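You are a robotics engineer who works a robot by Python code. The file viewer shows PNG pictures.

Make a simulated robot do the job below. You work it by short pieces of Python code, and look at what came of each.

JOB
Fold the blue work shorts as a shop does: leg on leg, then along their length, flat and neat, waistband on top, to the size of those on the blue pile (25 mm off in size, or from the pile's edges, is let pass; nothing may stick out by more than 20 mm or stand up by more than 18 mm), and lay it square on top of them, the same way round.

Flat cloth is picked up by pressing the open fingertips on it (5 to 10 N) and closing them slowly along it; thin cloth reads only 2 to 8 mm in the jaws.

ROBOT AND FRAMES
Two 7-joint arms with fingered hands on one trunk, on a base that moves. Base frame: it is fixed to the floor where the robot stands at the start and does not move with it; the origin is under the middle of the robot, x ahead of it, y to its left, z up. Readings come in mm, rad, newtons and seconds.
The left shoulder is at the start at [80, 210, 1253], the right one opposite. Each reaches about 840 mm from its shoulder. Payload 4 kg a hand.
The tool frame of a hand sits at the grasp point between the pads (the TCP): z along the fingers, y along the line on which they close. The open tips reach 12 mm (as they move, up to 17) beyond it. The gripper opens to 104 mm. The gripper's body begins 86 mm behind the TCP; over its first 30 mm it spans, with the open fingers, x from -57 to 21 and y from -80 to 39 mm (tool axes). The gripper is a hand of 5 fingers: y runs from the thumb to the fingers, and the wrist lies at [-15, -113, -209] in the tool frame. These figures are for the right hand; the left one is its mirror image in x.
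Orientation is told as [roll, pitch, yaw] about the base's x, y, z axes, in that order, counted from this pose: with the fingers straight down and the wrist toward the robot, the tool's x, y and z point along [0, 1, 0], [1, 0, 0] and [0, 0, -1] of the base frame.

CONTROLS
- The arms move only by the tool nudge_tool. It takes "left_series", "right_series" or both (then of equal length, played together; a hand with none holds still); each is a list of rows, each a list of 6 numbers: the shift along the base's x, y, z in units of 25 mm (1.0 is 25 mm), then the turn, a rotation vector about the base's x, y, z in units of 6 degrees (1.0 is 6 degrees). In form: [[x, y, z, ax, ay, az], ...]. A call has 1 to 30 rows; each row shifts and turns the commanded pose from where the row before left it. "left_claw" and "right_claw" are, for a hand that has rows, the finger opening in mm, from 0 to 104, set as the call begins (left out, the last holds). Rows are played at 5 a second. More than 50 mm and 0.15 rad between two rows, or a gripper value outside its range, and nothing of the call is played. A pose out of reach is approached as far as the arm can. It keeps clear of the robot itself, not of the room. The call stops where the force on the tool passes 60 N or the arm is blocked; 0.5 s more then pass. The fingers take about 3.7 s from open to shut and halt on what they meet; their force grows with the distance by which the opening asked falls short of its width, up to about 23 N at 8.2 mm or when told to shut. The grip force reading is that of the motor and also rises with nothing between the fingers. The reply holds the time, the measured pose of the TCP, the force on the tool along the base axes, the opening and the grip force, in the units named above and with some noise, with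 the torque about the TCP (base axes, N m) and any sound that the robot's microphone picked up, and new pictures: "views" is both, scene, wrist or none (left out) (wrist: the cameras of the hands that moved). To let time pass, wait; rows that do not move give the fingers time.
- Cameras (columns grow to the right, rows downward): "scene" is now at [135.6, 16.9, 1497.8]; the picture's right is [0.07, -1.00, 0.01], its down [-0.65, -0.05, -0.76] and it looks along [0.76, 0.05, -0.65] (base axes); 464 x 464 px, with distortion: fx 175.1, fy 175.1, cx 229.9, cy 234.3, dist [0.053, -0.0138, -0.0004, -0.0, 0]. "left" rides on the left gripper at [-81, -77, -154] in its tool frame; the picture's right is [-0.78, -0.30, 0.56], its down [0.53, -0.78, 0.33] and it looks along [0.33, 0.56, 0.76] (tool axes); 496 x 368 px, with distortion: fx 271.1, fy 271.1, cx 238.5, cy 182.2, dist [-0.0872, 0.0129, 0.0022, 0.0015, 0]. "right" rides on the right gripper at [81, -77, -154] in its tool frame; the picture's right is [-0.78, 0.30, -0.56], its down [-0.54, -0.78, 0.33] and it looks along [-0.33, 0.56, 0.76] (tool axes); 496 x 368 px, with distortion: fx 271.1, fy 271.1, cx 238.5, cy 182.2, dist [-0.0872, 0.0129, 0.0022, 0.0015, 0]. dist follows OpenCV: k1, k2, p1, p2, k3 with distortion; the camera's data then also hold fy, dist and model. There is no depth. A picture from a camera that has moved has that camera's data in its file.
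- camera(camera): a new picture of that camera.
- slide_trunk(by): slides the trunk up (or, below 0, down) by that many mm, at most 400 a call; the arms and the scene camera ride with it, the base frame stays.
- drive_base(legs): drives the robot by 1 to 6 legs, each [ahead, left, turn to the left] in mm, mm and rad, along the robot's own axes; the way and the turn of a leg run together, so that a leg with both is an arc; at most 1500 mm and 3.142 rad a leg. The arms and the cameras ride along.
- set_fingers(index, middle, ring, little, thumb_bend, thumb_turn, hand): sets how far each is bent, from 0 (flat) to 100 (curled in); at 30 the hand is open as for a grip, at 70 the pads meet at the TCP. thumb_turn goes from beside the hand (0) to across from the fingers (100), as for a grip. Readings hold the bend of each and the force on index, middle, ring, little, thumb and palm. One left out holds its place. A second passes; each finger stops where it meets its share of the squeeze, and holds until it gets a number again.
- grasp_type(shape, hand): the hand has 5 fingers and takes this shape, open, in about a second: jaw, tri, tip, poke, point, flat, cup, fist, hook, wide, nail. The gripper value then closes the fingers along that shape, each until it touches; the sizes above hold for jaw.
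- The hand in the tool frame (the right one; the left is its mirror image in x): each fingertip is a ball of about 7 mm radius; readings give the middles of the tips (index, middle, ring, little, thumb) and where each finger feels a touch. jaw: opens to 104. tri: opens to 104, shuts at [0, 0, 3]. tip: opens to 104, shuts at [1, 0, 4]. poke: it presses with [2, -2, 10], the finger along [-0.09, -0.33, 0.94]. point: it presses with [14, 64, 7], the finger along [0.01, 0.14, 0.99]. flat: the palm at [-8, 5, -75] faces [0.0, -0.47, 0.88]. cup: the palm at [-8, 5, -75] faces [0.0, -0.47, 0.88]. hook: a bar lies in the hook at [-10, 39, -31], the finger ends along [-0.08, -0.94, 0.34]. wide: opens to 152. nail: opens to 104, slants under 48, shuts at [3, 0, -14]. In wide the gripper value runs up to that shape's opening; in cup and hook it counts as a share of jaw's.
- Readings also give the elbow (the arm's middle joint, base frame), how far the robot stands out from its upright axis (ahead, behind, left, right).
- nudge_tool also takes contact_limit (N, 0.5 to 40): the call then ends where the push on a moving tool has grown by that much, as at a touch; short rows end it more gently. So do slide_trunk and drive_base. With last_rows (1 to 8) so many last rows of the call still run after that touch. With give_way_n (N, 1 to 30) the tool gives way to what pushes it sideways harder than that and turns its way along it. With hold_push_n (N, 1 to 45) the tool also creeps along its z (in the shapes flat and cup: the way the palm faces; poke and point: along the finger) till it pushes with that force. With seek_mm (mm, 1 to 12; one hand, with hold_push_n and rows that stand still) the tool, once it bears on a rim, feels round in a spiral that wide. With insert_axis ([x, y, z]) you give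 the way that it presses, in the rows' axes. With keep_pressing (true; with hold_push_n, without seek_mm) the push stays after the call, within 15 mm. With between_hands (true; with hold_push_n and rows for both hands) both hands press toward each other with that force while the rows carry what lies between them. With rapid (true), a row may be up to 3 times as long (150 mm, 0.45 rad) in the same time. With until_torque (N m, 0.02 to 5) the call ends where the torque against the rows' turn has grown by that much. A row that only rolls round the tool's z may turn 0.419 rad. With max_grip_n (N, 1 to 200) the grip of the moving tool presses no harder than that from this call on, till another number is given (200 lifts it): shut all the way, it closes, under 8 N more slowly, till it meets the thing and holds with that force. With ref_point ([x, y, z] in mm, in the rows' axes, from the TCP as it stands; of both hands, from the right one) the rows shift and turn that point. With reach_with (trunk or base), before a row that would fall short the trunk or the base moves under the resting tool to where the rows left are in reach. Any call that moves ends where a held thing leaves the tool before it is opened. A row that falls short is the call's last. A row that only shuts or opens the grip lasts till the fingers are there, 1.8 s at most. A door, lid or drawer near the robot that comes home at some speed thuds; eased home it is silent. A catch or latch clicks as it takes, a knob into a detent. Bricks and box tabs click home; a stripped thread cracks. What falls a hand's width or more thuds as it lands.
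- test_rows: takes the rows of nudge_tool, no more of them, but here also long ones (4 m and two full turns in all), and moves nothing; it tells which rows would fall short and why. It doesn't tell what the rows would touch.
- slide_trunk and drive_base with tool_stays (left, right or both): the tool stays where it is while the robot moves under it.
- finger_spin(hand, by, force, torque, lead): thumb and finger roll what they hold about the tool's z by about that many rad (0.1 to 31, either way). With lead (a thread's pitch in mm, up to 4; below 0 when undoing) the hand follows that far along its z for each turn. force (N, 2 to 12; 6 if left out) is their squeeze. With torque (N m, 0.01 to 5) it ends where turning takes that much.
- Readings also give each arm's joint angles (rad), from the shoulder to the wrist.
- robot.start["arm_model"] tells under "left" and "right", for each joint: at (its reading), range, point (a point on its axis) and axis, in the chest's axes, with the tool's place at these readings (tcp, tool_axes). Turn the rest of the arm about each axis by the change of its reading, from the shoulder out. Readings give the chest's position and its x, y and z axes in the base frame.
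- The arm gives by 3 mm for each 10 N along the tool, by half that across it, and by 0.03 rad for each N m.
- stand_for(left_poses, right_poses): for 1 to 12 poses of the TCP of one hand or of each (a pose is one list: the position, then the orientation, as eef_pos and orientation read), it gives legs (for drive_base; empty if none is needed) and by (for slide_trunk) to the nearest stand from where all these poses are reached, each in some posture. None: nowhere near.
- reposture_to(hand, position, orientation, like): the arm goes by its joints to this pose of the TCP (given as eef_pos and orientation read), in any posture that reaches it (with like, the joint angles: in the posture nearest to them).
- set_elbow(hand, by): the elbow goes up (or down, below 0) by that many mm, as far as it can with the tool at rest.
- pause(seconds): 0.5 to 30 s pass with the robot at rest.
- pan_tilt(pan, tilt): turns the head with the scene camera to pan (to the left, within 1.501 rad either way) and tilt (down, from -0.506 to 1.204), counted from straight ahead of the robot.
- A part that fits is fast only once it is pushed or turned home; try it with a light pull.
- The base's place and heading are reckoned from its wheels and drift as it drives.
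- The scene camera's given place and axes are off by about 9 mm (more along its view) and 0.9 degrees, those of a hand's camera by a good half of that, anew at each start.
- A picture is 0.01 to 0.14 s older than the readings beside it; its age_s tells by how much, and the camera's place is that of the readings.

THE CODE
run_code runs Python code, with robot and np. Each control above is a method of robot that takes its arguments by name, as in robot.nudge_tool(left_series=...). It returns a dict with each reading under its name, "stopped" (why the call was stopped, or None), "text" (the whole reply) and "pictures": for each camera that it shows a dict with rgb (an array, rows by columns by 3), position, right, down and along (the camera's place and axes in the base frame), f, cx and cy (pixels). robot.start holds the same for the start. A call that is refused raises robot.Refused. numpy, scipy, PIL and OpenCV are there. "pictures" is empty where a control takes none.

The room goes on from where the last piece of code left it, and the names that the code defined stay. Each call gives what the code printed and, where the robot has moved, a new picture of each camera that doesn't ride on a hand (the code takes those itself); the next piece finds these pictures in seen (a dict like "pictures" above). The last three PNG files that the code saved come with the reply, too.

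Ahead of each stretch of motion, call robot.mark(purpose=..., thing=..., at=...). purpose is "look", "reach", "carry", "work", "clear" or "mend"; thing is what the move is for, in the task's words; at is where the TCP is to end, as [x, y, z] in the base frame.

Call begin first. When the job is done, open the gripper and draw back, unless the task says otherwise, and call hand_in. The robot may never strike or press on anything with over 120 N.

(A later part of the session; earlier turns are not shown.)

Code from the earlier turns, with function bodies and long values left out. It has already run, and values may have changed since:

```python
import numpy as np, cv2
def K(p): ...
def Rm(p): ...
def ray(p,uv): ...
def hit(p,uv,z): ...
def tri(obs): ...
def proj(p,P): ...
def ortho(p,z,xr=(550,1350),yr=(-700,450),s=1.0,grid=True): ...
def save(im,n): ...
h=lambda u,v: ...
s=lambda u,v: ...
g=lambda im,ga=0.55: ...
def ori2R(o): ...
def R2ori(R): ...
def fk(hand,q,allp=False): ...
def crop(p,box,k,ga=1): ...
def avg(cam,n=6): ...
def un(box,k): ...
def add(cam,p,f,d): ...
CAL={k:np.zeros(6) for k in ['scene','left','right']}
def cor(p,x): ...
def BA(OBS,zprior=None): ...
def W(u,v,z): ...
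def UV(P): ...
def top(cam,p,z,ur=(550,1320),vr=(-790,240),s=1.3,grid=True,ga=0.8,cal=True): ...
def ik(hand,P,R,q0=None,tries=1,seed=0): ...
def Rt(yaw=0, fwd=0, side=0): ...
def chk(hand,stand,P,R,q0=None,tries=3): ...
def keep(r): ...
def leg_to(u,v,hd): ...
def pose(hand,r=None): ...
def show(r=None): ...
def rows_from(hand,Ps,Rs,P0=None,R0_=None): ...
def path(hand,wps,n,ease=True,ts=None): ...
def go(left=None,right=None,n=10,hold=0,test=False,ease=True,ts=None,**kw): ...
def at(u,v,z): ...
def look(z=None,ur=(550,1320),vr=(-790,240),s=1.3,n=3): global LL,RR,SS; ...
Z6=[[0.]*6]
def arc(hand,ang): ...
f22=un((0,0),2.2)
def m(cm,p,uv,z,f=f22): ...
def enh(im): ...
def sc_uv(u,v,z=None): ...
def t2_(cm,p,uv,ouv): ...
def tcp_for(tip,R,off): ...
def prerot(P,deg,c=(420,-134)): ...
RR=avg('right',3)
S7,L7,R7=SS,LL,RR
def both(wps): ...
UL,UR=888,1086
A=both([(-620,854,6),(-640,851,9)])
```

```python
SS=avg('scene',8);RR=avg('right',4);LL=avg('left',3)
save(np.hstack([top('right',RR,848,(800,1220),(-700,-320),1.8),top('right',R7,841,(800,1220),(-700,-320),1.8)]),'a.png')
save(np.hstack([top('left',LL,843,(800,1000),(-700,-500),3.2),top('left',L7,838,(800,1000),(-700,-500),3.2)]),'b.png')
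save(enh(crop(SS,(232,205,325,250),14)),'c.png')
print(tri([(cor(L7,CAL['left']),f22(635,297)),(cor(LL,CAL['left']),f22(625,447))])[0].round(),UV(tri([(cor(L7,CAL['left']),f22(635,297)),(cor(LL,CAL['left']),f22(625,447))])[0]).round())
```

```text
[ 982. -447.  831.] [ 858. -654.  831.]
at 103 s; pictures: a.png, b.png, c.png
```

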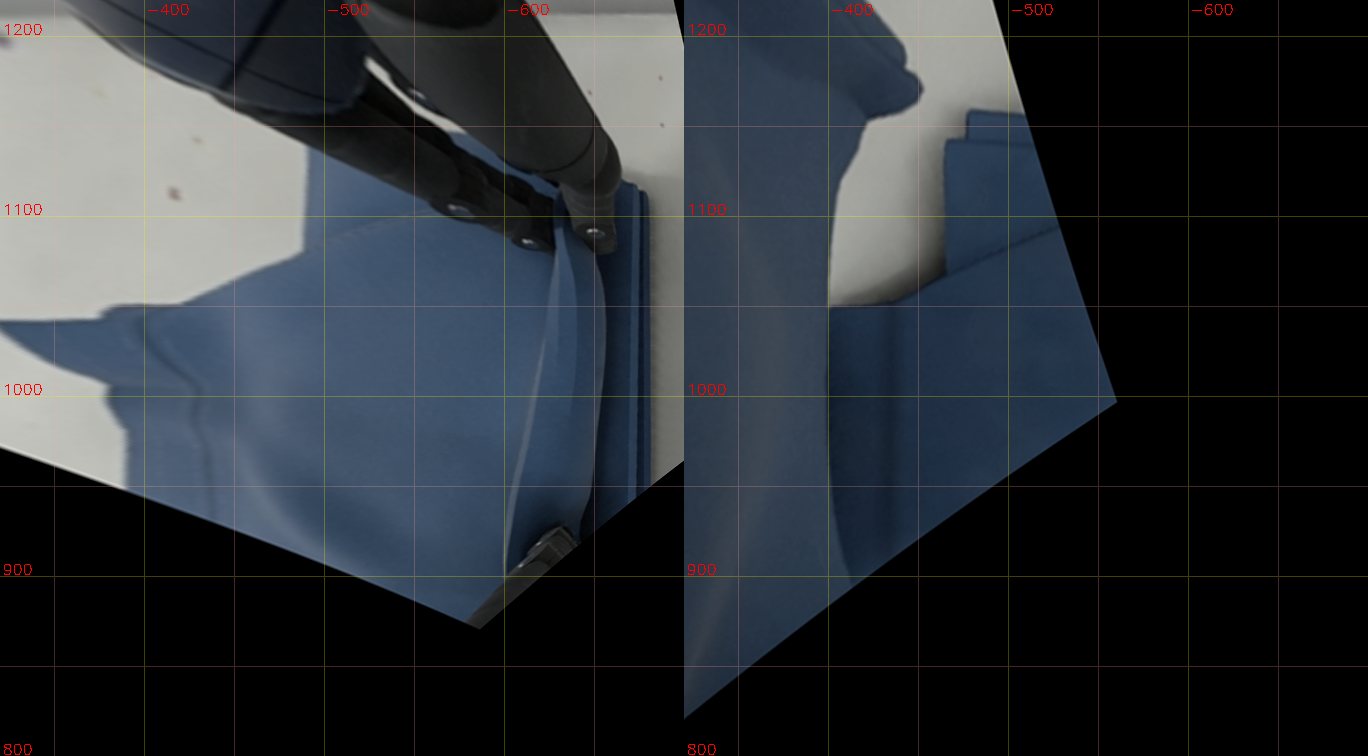

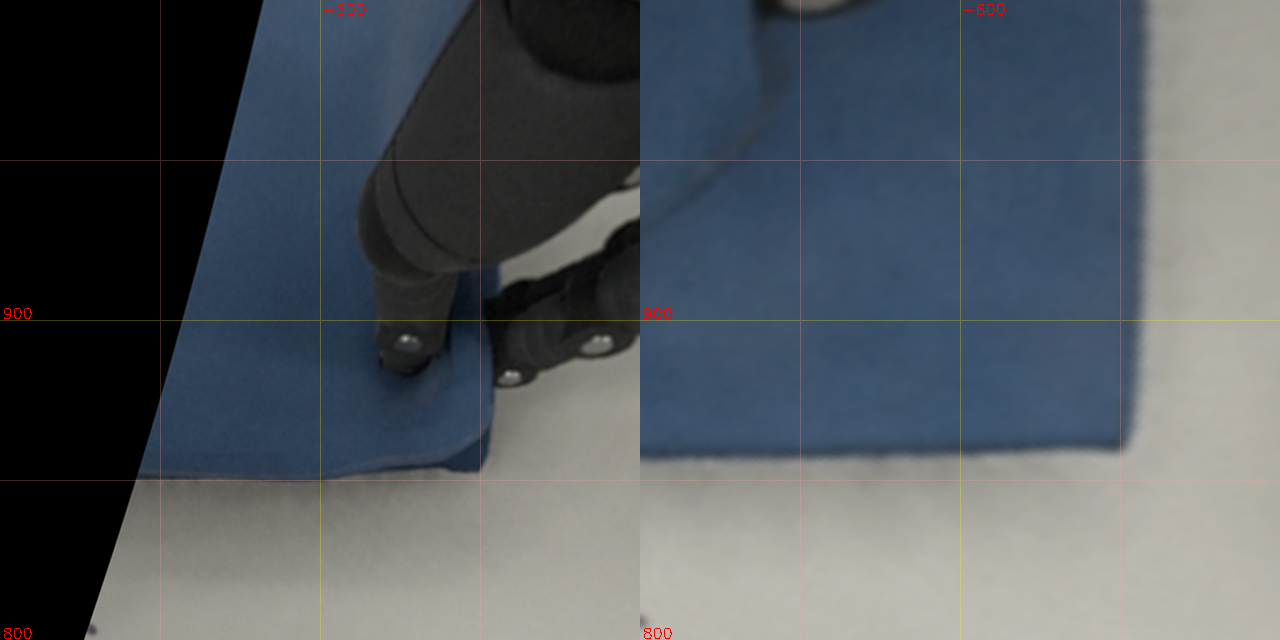

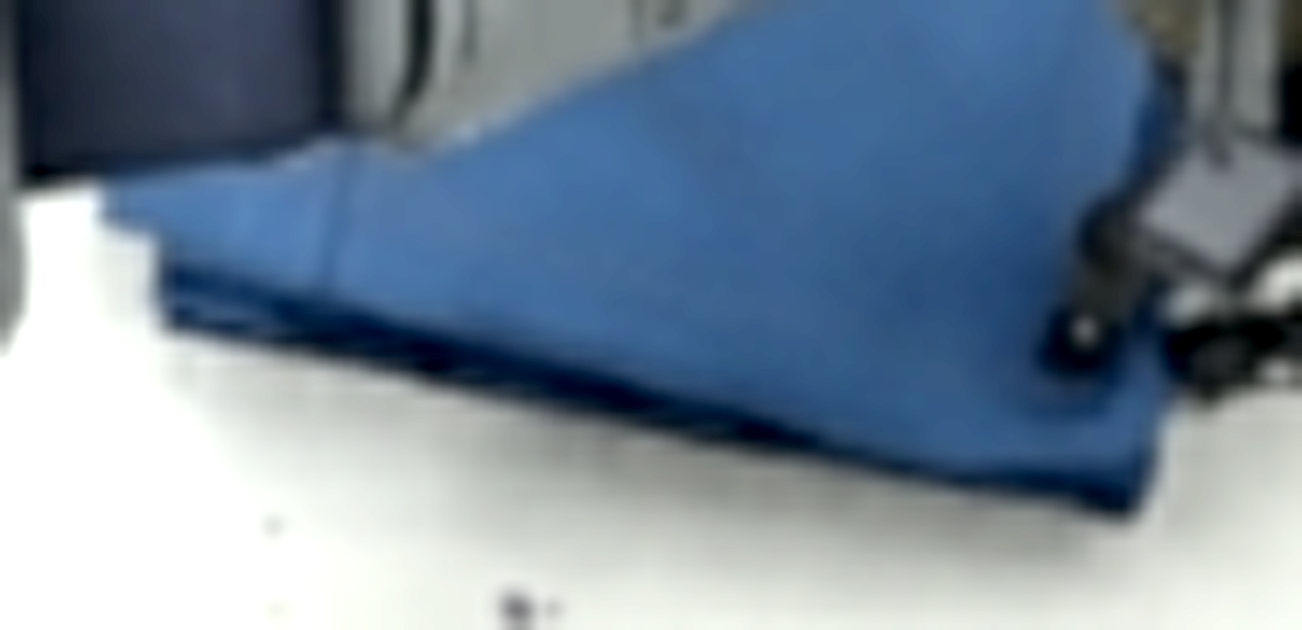

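```python
UL,UR=888,1086
A=both([(-646,859,6),(-662,861,0),(-684,864,-8)])
go(**A,n=11,test=True,ease=False)
robot.mark(purpose="clear",thing="blue work shorts",at=at(UL,-684,864))
r=go(**A,n=11,ease=False,ts=np.array([0,.18,.55,1]),left_claw=38,right_claw=38)
look(z=843,ur=(750,1300),vr=(-760,-260),s=2,n=3)
```

```text
every row is in reach
left fingertips at the last pose, as now bent (base frame): [[1013.0, -476.0, 858.0], [1025.0, -471.0, 857.0], [1045.0, -464.0, 862.0], [1060.0, -461.0, 874.0], [1014.0, -457.0, 857.0]]
right fingertips at the last pose, as now bent (base frame): [[1204.0, -426.0, 857.0], [1220.0, -422.0, 856.0], [1238.0, -419.0, 861.0], [1252.0, -413.0, 873.0], [1213.0, -442.0, 860.0]]
t 105.9 stopped None
left [ 888.1 -684.6  861.6] z [-0.   -0.14 -0.99] y [-0.   -0.99  0.14] F [0.3, 1.1, 1.2] gap 37.7 0.0 [0.1, 0.0, 0.0, 0.1, 0.1, 0.0] q [-0.672, 1.185, -1.037, 0.463, 1.597, -0.934, -1.035] elb [ 705. -315. 1081.]
right [1086.2 -684.9  860.8] z [-0.   -0.14 -0.99] y [ 0.    0.99 -0.14] F [-0.9, 0.3, 0.3] gap 38.9 0.0 [0.0, 0.1, 0.0, 0.0, 0.1, 0.1] q [0.421, 1.134, 0.382, 0.497, 0.134, -1.754, -1.852] elb [ 818. -662. 1059.]
base [ 424.9 -445.6    0. ] 15.3 chest z 1202.9
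at 106 s; pictures: scene, a.png, b.png, c.png
```

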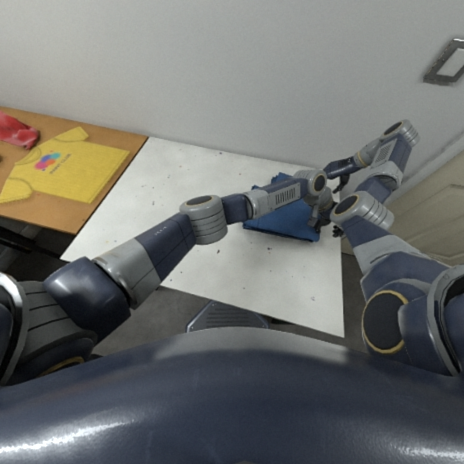

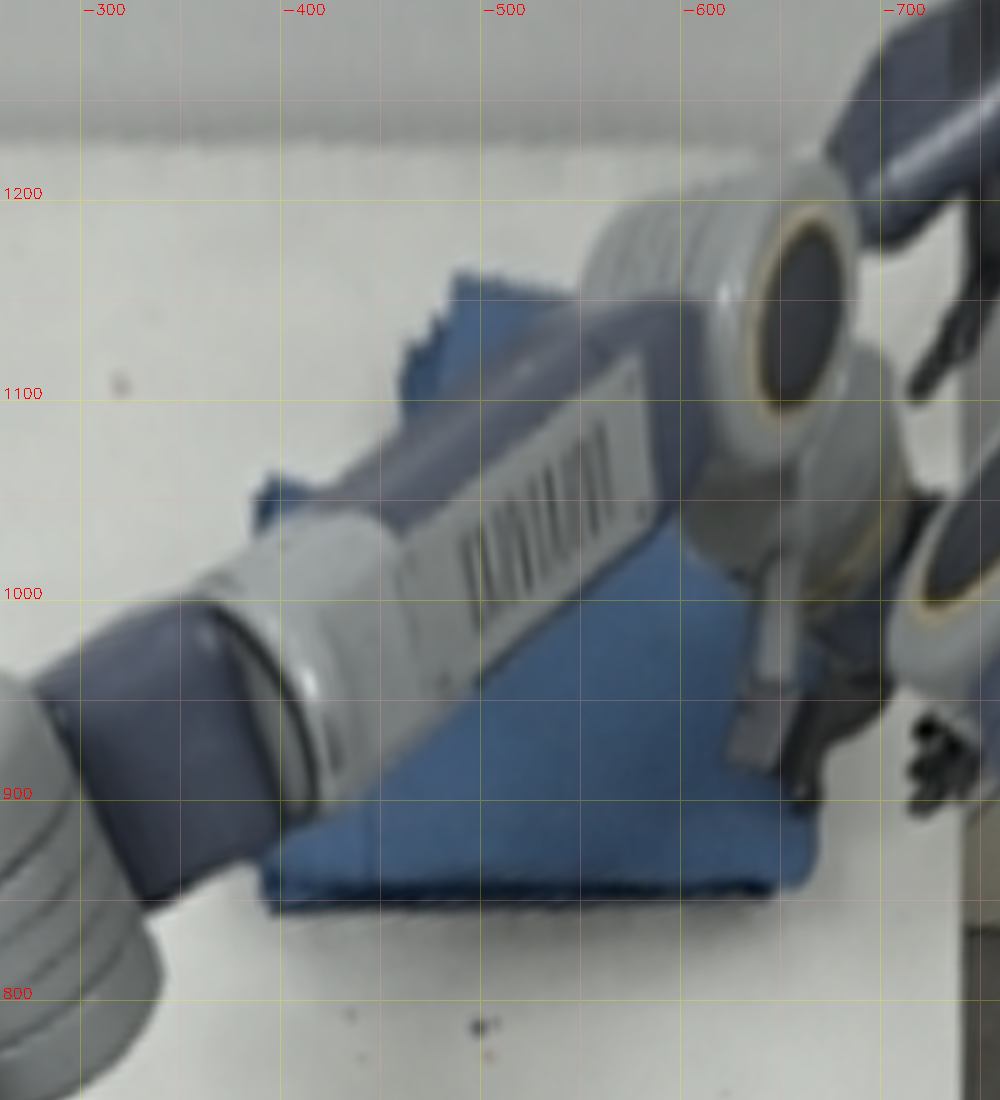

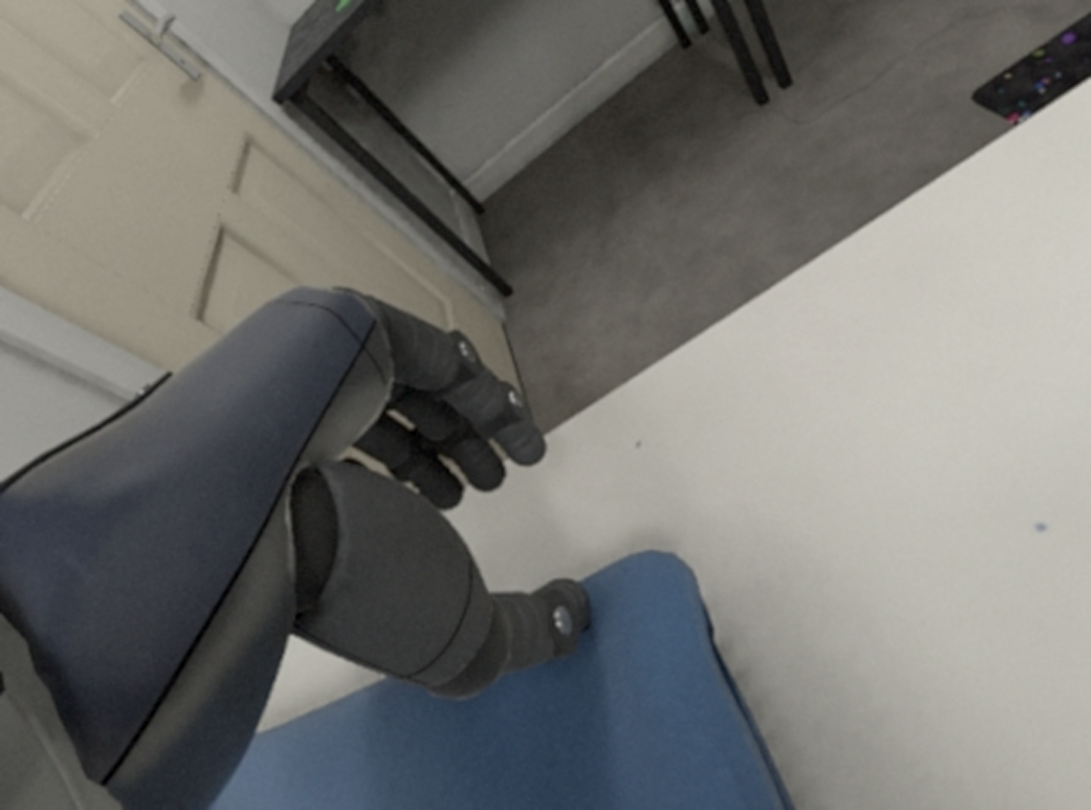

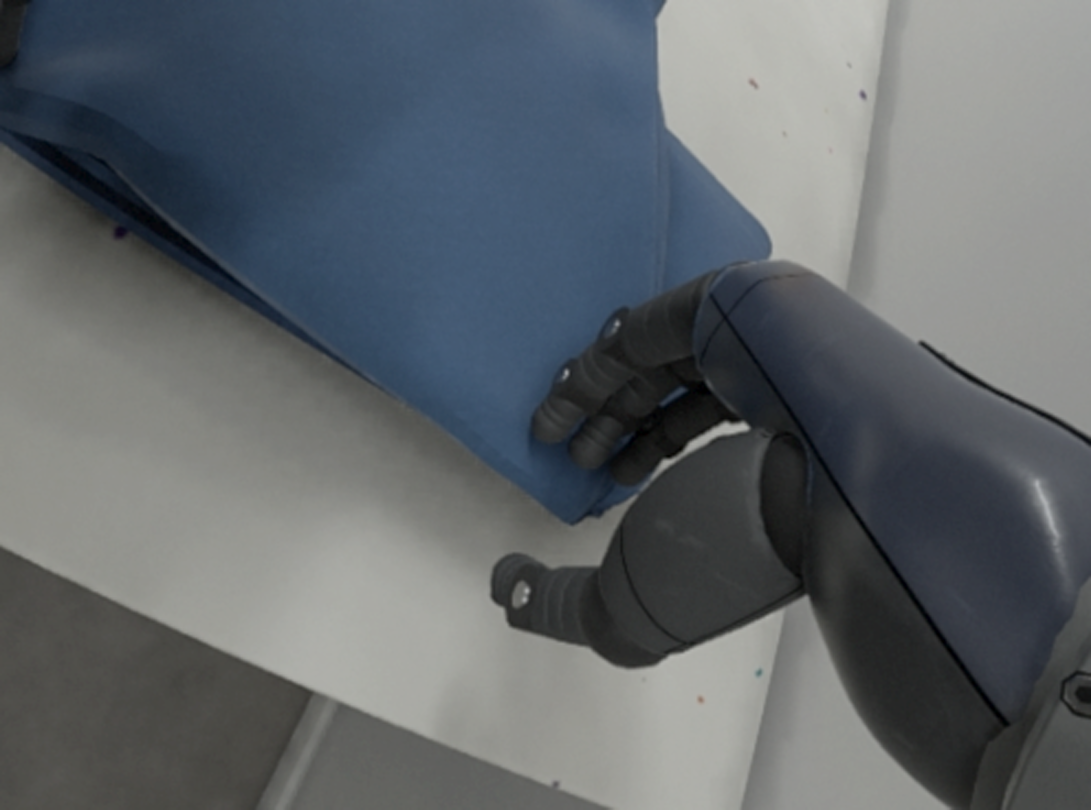

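```python
A=dict(left=[((886,-680,895),Rt(-90,0,-8)),((880,-560,945),Rt(-88,0,-6)),((880,-310,915),Rt(-85,0,-12))],right=[((1084,-688,892),Rt(90,0,-8)),((1040,-700,925),Rt(88,0,0)),((985,-700,945),Rt(85,0,10))],n=16,ts=np.array([0,.15,.48,1]))
go(**A,test=True)
robot.mark(purpose="reach",thing="blue work shorts",at=at(880,-310,915))
r=go(**A)
look(z=848,ur=(750,1300),vr=(-760,-260),s=2,n=6)
S8,L8,R8=SS,LL,RR
```

```text
left hand would fall short: row 7 (row 7: the arm would meet the other arm; short by 21.0 mm and 0.0 rad; another posture of the arm reaches the last pose; with reach_with the robot looks for a place from which the rows are in reach)
left fingertips at the last pose, as now bent (base frame): [[929.0, -134.0, 916.0], [945.0, -128.0, 916.0], [961.0, -124.0, 920.0], [976.0, -117.0, 932.0], [919.0, -83.0, 906.0]]
right fingertips at the last pose, as now bent (base frame): [[1106.0, -438.0, 946.0], [1123.0, -436.0, 946.0], [1139.0, -435.0, 950.0], [1154.0, -433.0, 962.0], [1119.0, -490.0, 938.0]]
t 110.1 stopped None
left [ 881.1 -608.1  936.3] z [ 0.01 -0.12 -0.99] y [ 0.03 -0.99  0.12] F [-1.1, 1.0, 0.8] gap 38.6 0.0 [0.1, 0.1, 0.0, 0.0, 0.1, 0.0] q [-0.33, 1.197, -1.136, 0.974, 1.492, -1.077, -0.719] elb [ 723. -223. 1086.]
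right [1048.8 -699.2  921.1] z [ 0.   -0.02 -1.  ] y [ 0.03  1.   -0.02] F [-0.3, -0.4, 0.2] gap 38.9 0.0 [0.0, 0.0, 0.1, 0.1, 0.1, 0.0] q [0.981, 1.265, -1.159, 0.812, 1.686, -1.599, -1.499] elb [ 758. -828. 1105.]
base [ 424.9 -445.6    0. ] 15.3 chest z 1203.1
at 110 s; pictures: scene, a.png, b.png, c.png
```

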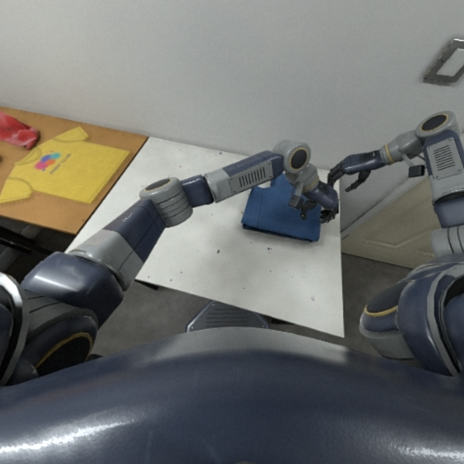

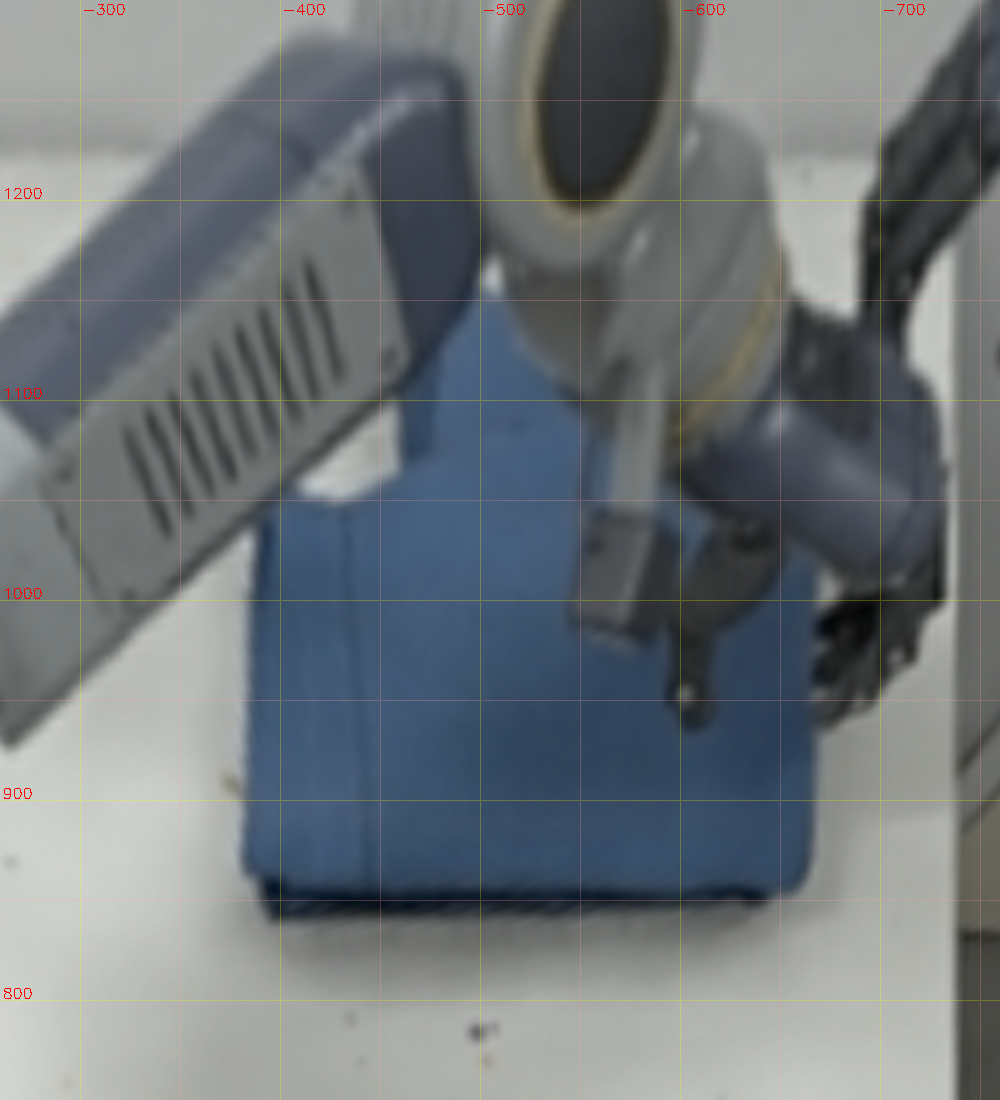

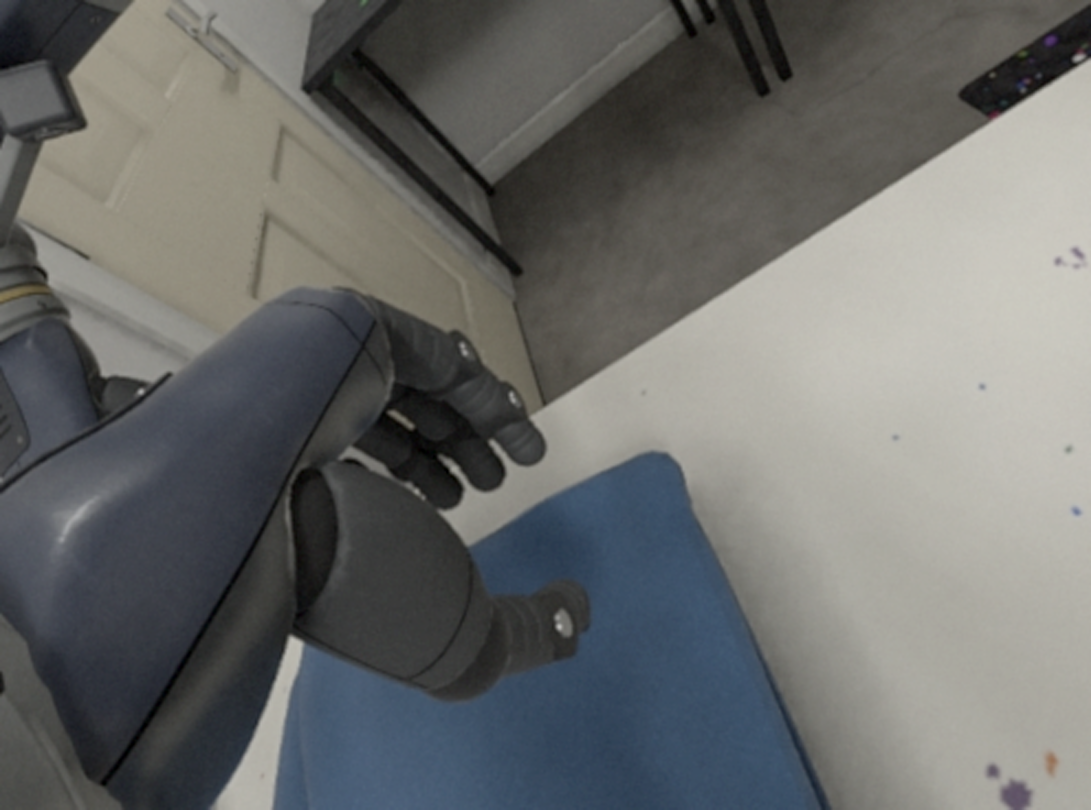

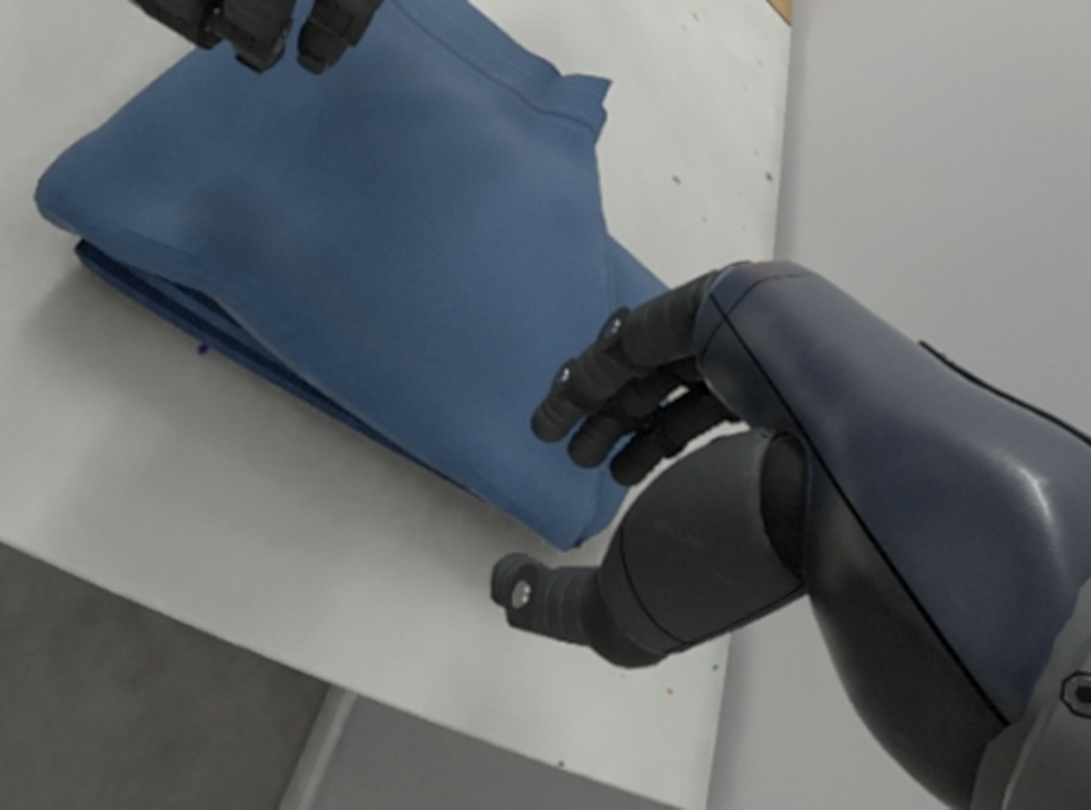

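```python
print([l for l in r['text'].split('\n') if ':' not in l[:32] or 'row' in l or 'sound' in l])
def safe(n,ts=None,hold=0,ease=True,left=None,right=None,**kw):
    A={}
    if left: A['left_series']=path('left',left,n,ease,ts)+Z6*hold
    if right: A['right_series']=path('right',right,n,ease,ts)+Z6*hold
    t=robot.test_rows(**A)['text']
    if not t.startswith('every row'): print('NOT RUN:',t);return None
    r=keep(robot.nudge_tool(**A,**kw));show();return r
r=safe(12,left=[((880,-470,945),Rt(-87,0,-9)),((880,-310,915),Rt(-85,0,-12))])
look(z=848,ur=(750,1300),vr=(-760,-260),s=2,n=8)
S9,L9,R9=SS,LL,RR
```

```text
['left hand out of reach, approached as far as the arm can: row 7 (row 7: the arm would meet the other arm; short by 21.0 mm and 0.0 rad)', "left joints allow a turn about the tool's z of: [0.698, -2.618]", "right joints allow a turn about the tool's z of: [4.189, -0.698]"]
t 112.9 stopped None
left [ 879.9 -309.4  914.8] z [-0.01 -0.21 -0.98] y [ 0.09 -0.97  0.21] F [-0.9, 1.1, 1.0] gap 38.6 0.0 [0.0, 0.1, 0.0, 0.0, 0.0, 0.0] q [0.475, 0.963, -1.101, 1.292, 1.628, -1.421, -1.133] elb [ 612.  -47. 1024.]
right [1048.6 -699.2  921.2] z [ 0.   -0.02 -1.  ] y [ 0.03  1.   -0.02] F [-0.9, -1.3, 0.9] gap 38.9 0.0 [0.0, 0.1, 0.0, 0.0, 0.1, 0.0] q [0.986, 1.278, -1.19, 0.806, 1.719, -1.587, -1.504] elb [ 758. -830. 1109.]
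base [ 424.9 -445.6    0. ] 15.3 chest z 1202.9
at 113 s; pictures: scene, a.png, b.png, c.png
```

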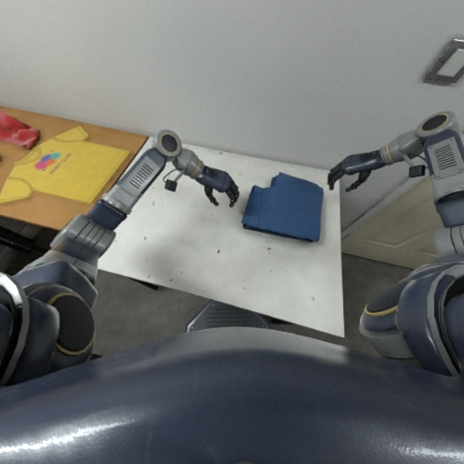

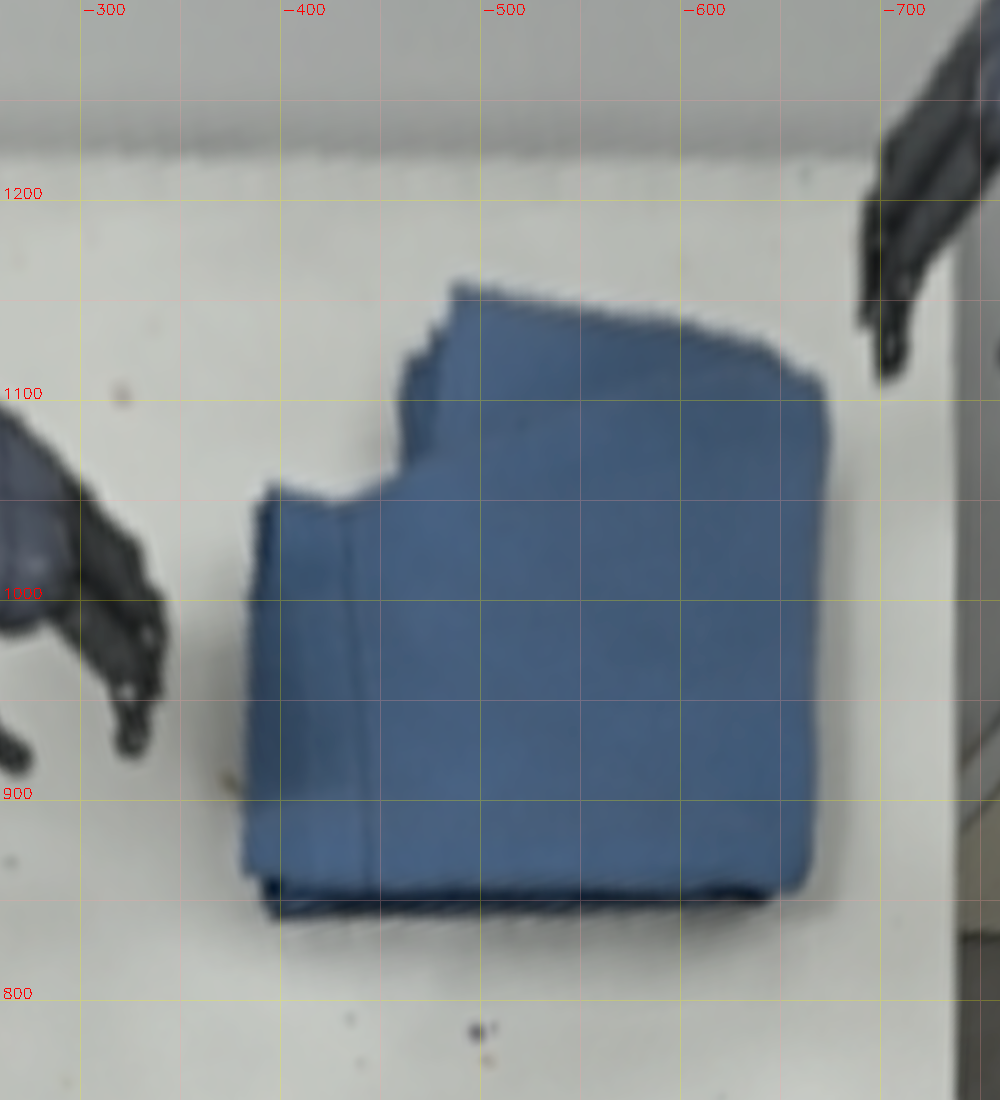

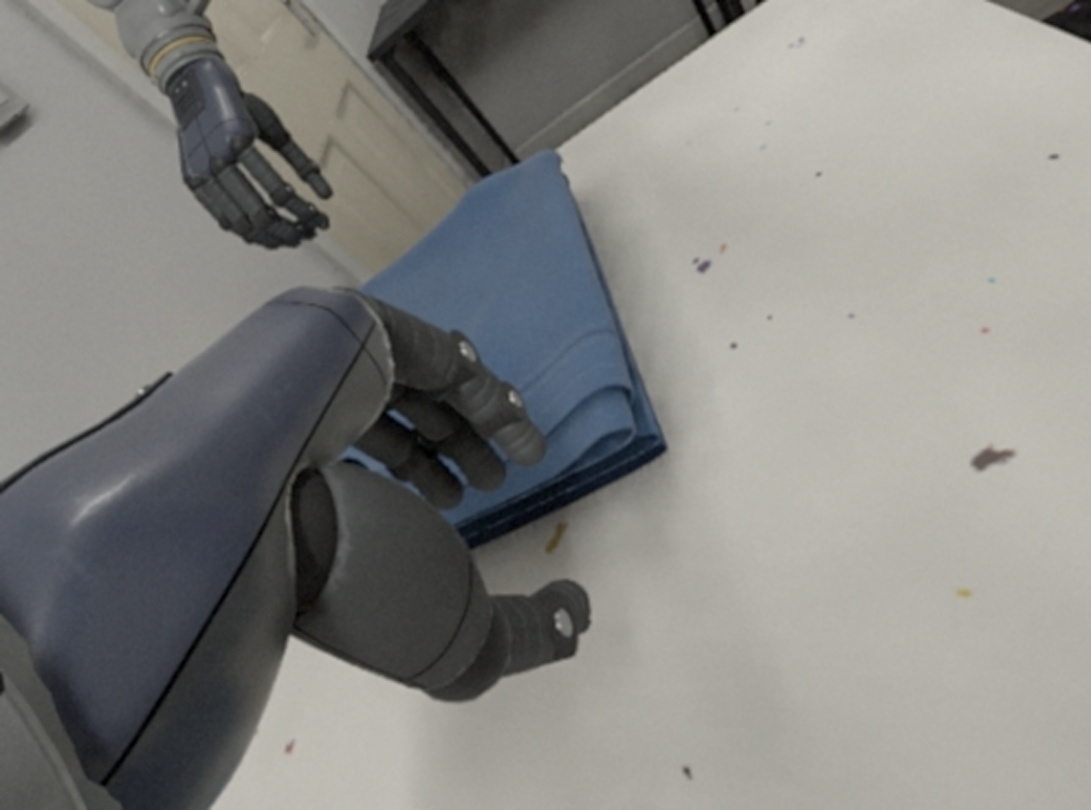

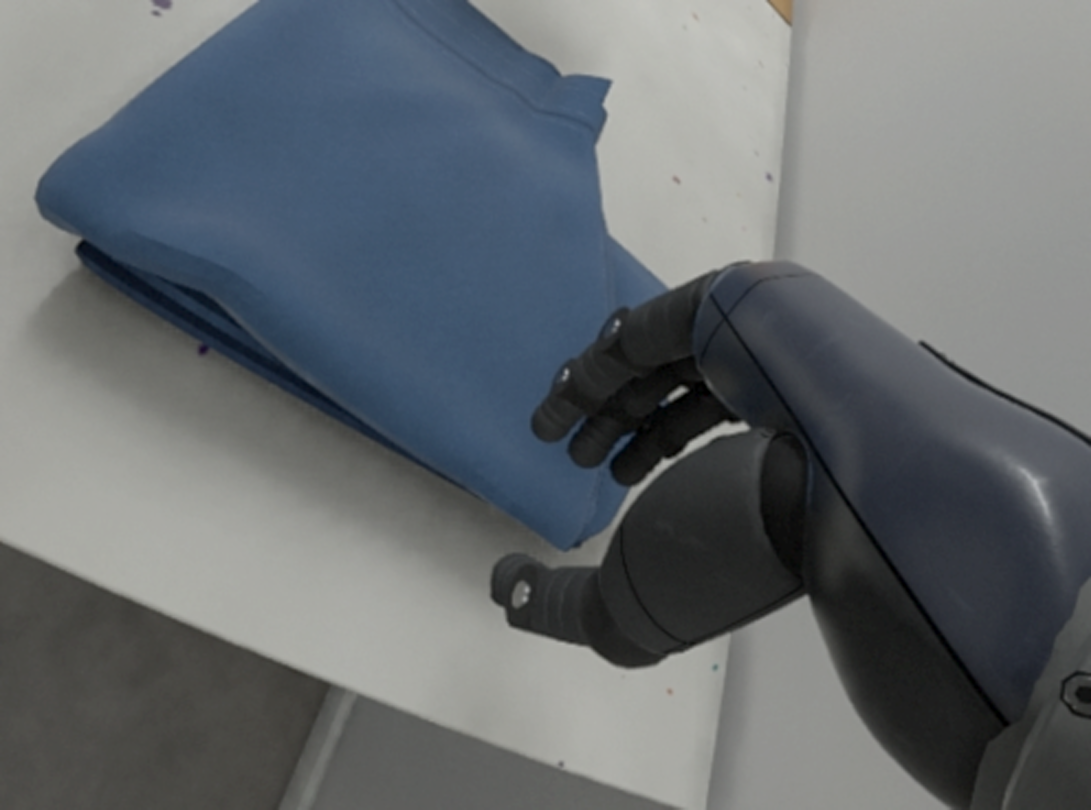

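```python
LL=avg('left',8);RR=avg('right',6);L9,R9=LL,RR
save(enh(crop(LL,(190,55,330,260),6)),'a.png')
save(enh(crop(RR,(150,0,320,120),7)),'b.png')
save(enh(crop(RR,(0,40,300,260),4)),'c.png')
```

```text
at 113 s; pictures: a.png, b.png, c.png
```

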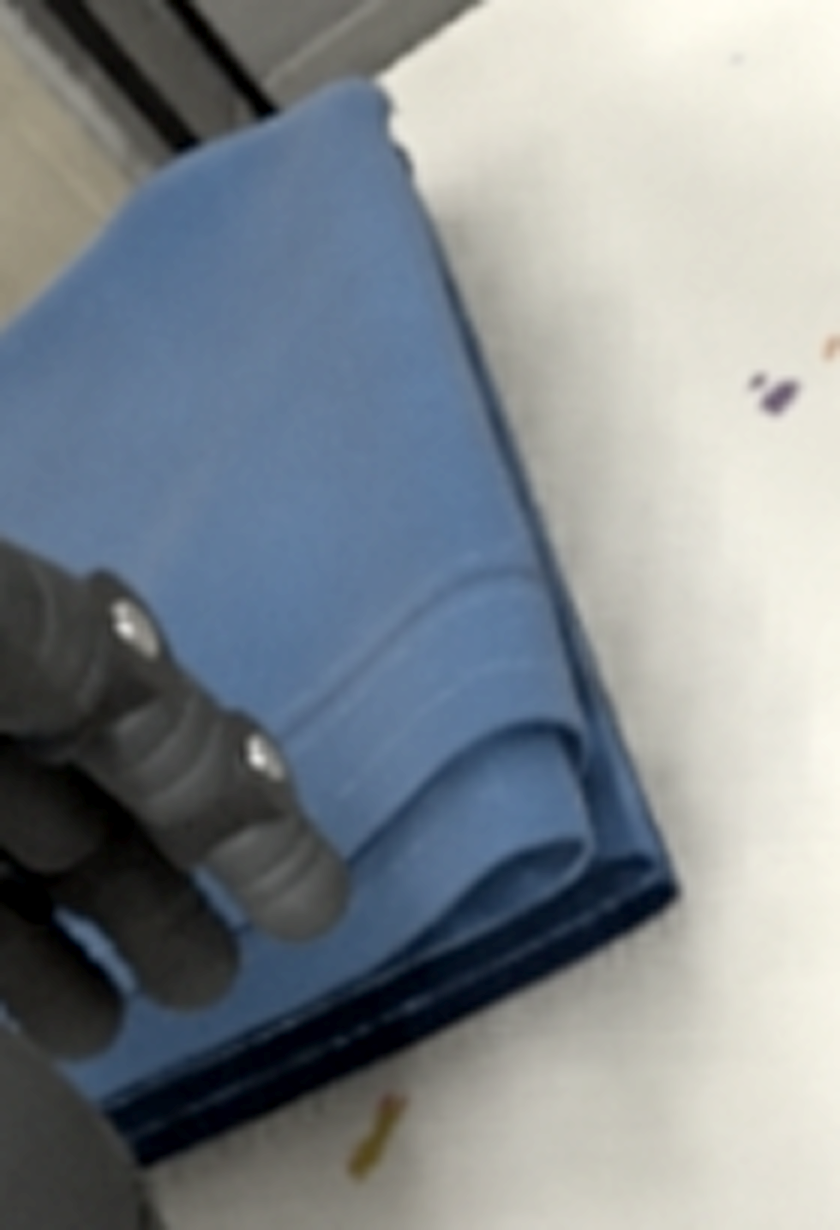

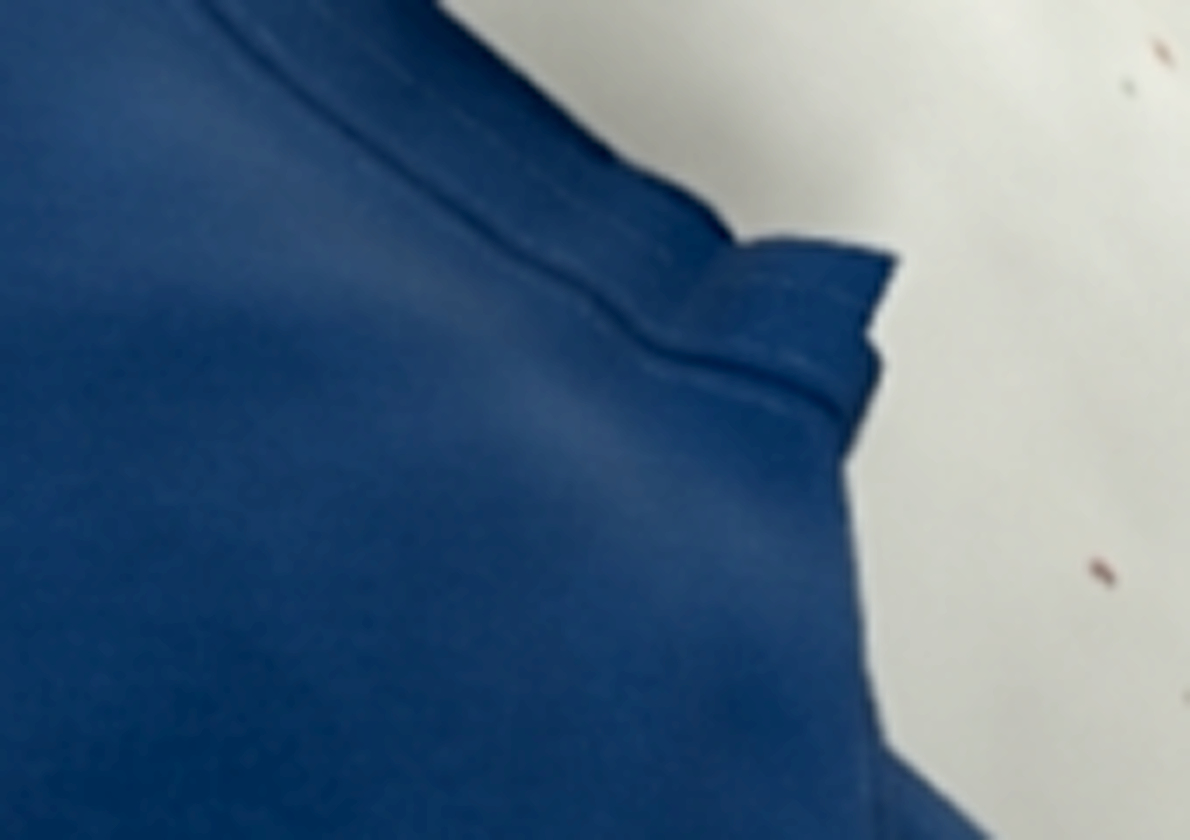

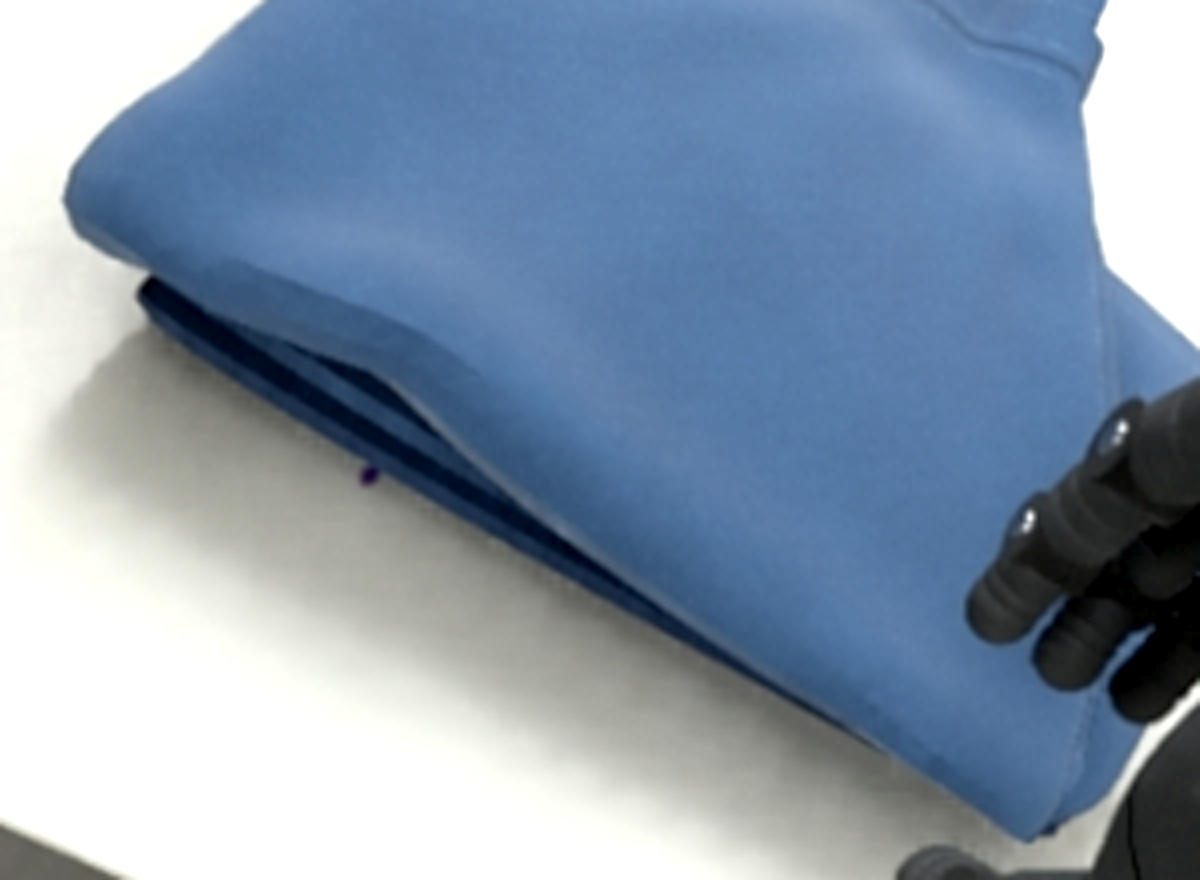

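```python
def hitv(cm,p,uv,v):
    o,d=ray(cor(p,CAL[cm]),uv);o2=UV(o);d2=UV(o+d)-o2;return (o2+d2*(v-o2[1])/d2[1]).round(1)
def hitu(cm,p,uv,u):
    o,d=ray(cor(p,CAL[cm]),uv);o2=UV(o);d2=UV(o+d)-o2;return (o2+d2*(u-o2[0])/d2[0]).round(1)
fa=un((190,55),6);fb=un((150,0),7);fc=un((0,40),4)
print('outer edge v=-403',[hitv('left',LL,fa(*q),-403) for q in [(585,750),(550,722),(500,725),(440,770),(355,865)]])
print('stitch v=-445',[hitv('left',LL,fa(*q),-444) for q in [(540,578),(490,572),(440,600),(290,730)]])
print('inner edge v=-383',[hitv('left',LL,fa(*q),-383) for q in [(590,855),(560,842),(500,865),(400,950),(500,910)]])
print('pile top item v=-391',[hitv('left',LL,fa(*q),-391) for q in [(655,865),(610,858),(300,1015),(110,1105)]])
print('pile bottom',[hitv('left',LL,fa(*q),-391) for q in [(678,895),(150,1163)]])
print('fold silhouette v=-655',[hitv('left',LL,fa(*q),-655) for q in [(385,100),(350,78),(270,120),(190,150),(145,182),(100,235),(0,330)]])
x,e=tri([(cor(RR,CAL['right']),fb(900,257)),(cor(S9,CAL['scene']),proj(cor(S9,CAL['scene']),W(1058,-393,848))[0])]);print('far corner',UV(x).round(1),e)
print('stitch from right',[hitv('right',RR,fb(*q),v) for q,v in [((210,5),-440),((400,165),-437),((580,290),-435),((660,350),-434),((770,380),-433),((845,420),-432)]])
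print('fold from right v=-660',[hitv('right',RR,fc(*q),-660) for q in [(70,190),(240,262),(400,320),(380,375),(560,480),(800,680),(1030,835)]])
```

```text
outer edge v=-403 [array([ 858.5, -403. ,  843.1]), array([ 859.7, -403. ,  853.6]), array([ 866.7, -403. ,  858.9]), array([ 880.7, -403. ,  856.3]), array([ 906.8, -403. ,  845. ])]
stitch v=-445 [array([ 855.6, -444. ,  847.2]), array([ 862.3, -444. ,  854.9]), array([ 873.4, -444. ,  855.3]), array([ 916.3, -444. ,  845.9])]
inner edge v=-383 [array([ 863.7, -383. ,  841. ]), array([ 865.9, -383. ,  847.7]), array([ 876.7, -383. ,  849.5]), array([ 902.6, -383. ,  841.3]), array([ 883.1, -383. ,  838.7])]
pile top item v=-391 [array([ 859.3, -391. ,  820.2]), array([ 864.6, -391. ,  827.9]), array([ 933.8, -391. ,  827.5]), array([ 981.5, -391. ,  828.8])]
pile bottom [array([ 860. , -391. ,  809.1]), array([ 990.9, -391. ,  804.7])]
fold silhouette v=-655 [array([ 856. , -655. ,  847.4]), array([ 860.1, -655. ,  859. ]), array([ 885.2, -655. ,  863.1]), array([ 908.5, -655. ,  870.3]), array([ 924.8, -655. ,  870.8]), array([ 945.9, -655. ,  866.3]), array([ 990.5, -655. ,  861.5])]
far corner [1032.6 -394.5  873.9] [np.float64(0.5842252574985067), np.float64(0.5842252574985606)]
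stitch from right [array([ 900.1, -440. ,  847.6]), array([ 942.9, -437. ,  844.1]), array([ 983.5, -435. ,  846.4]), array([1002.8, -434. ,  846.8]), array([1023.1, -433. ,  856.9]), array([1039.6, -432. ,  860.3])]
fold from right v=-660 [array([ 854.1, -660. ,  844.7]), array([ 891.3, -660. ,  856.6]), array([ 924.6, -660. ,  870.9]), array([ 923.4, -660. ,  845.5]), array([ 966.7, -660. ,  846.5]), array([1046.3, -660. ,  816.4]), array([1139.9, -660. ,  799.3])]
at 113 s; pictures: none, as the robot has not moved
```

```python
robot.mark(purpose="work",thing="blue work shorts",at=at(1010,-410,845))
r=safe(16,left=[((940,-360,920),Rt(-45,0,-5)),((1008,-409,900),Rt(-5))],right=[((975,-688,918),Rt(89)),((908,-676,896),Rt(90))],ts=np.array([0,.5,1]))
if r:
    r=safe(7,left=[((1011,-409,850),Rt(-5))],right=[((908,-676,862),Rt(90))])
    r=keep(robot.nudge_tool(left_series=Z6*9,right_series=Z6*9,hold_push_n=8));show()
look(z=848,ur=(750,1300),vr=(-760,-260),s=2,n=3)
```

```text
t 116.5 stopped None
left [1007.9 -409.3  900. ] z [-0.  0. -1.] y [ 1.   -0.09 -0.  ] F [0.3, 0.1, 0.0] gap 38.6 0.1 [0.0, 0.0, 0.0, 0.0, 0.0, 0.0] q [-0.077, 1.127, -1.204, 1.133, 0.562, -1.213, 0.799] elb [ 705. -154. 1067.]
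right [ 908.  -675.7  896.1] z [-0. -0. -1.] y [-0.  1. -0.] F [-1.3, -1.1, 0.2] gap 38.9 0.1 [0.1, 0.1, 0.0, 0.1, 0.0, 0.0] q [1.429, 1.018, -1.312, 1.51, 1.621, -1.593, -1.29] elb [ 638. -867. 1041.]
base [ 424.9 -445.6    0. ] 15.3 chest z 1202.4
t 118.4 stopped None
left [1010.9 -408.9  850.6] z [-0.  0. -1.] y [ 1.   -0.09 -0.  ] F [0.2, 0.4, 2.6] gap 37.9 0.1 [0.1, 0.0, 0.0, 0.0, 0.0, 0.0] q [-0.096, 1.051, -1.223, 1.049, 0.506, -1.098, 0.801] elb [ 696. -160. 1048.]
right [ 907.5 -676.2  861.7] z [-0. -0. -1.] y [-0.  1. -0.] F [-0.5, -1.6, 1.1] gap 38.9 0.1 [0.0, 0.0, 0.0, 0.0, 0.0, 0.1] q [1.442, 0.967, -1.367, 1.466, 1.578, -1.543, -1.356] elb [ 632. -862. 1029.]
base [ 424.9 -445.6    0. ] 15.3 chest z 1202.6
t 120.7 stopped None
left [1011.4 -409.2  848.1] z [ 0.  0. -1.] y [ 1.   -0.09  0.  ] F [-0.5, 1.6, 7.9] gap 37.2 0.0 [0.1, 0.0, 0.0, 0.0, 0.2, 0.1] q [-0.101, 1.047, -1.222, 1.035, 0.503, -1.087, 0.801] elb [ 695. -162. 1047.]
right [ 907.2 -676.1  851.2] z [ 0.  0. -1.] y [-0.  1.  0.] F [0.1, -2.5, 4.0] gap 38.9 0.1 [0.1, 0.1, 0.1, 0.1, 0.0, 0.0] q [1.443, 0.946, -1.377, 1.447, 1.562, -1.529, -1.382] elb [ 630. -858. 1024.]
base [ 424.9 -445.6    0. ] 15.3 chest z 1202.6
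at 121 s; pictures: scene, a.png, b.png, c.png
```

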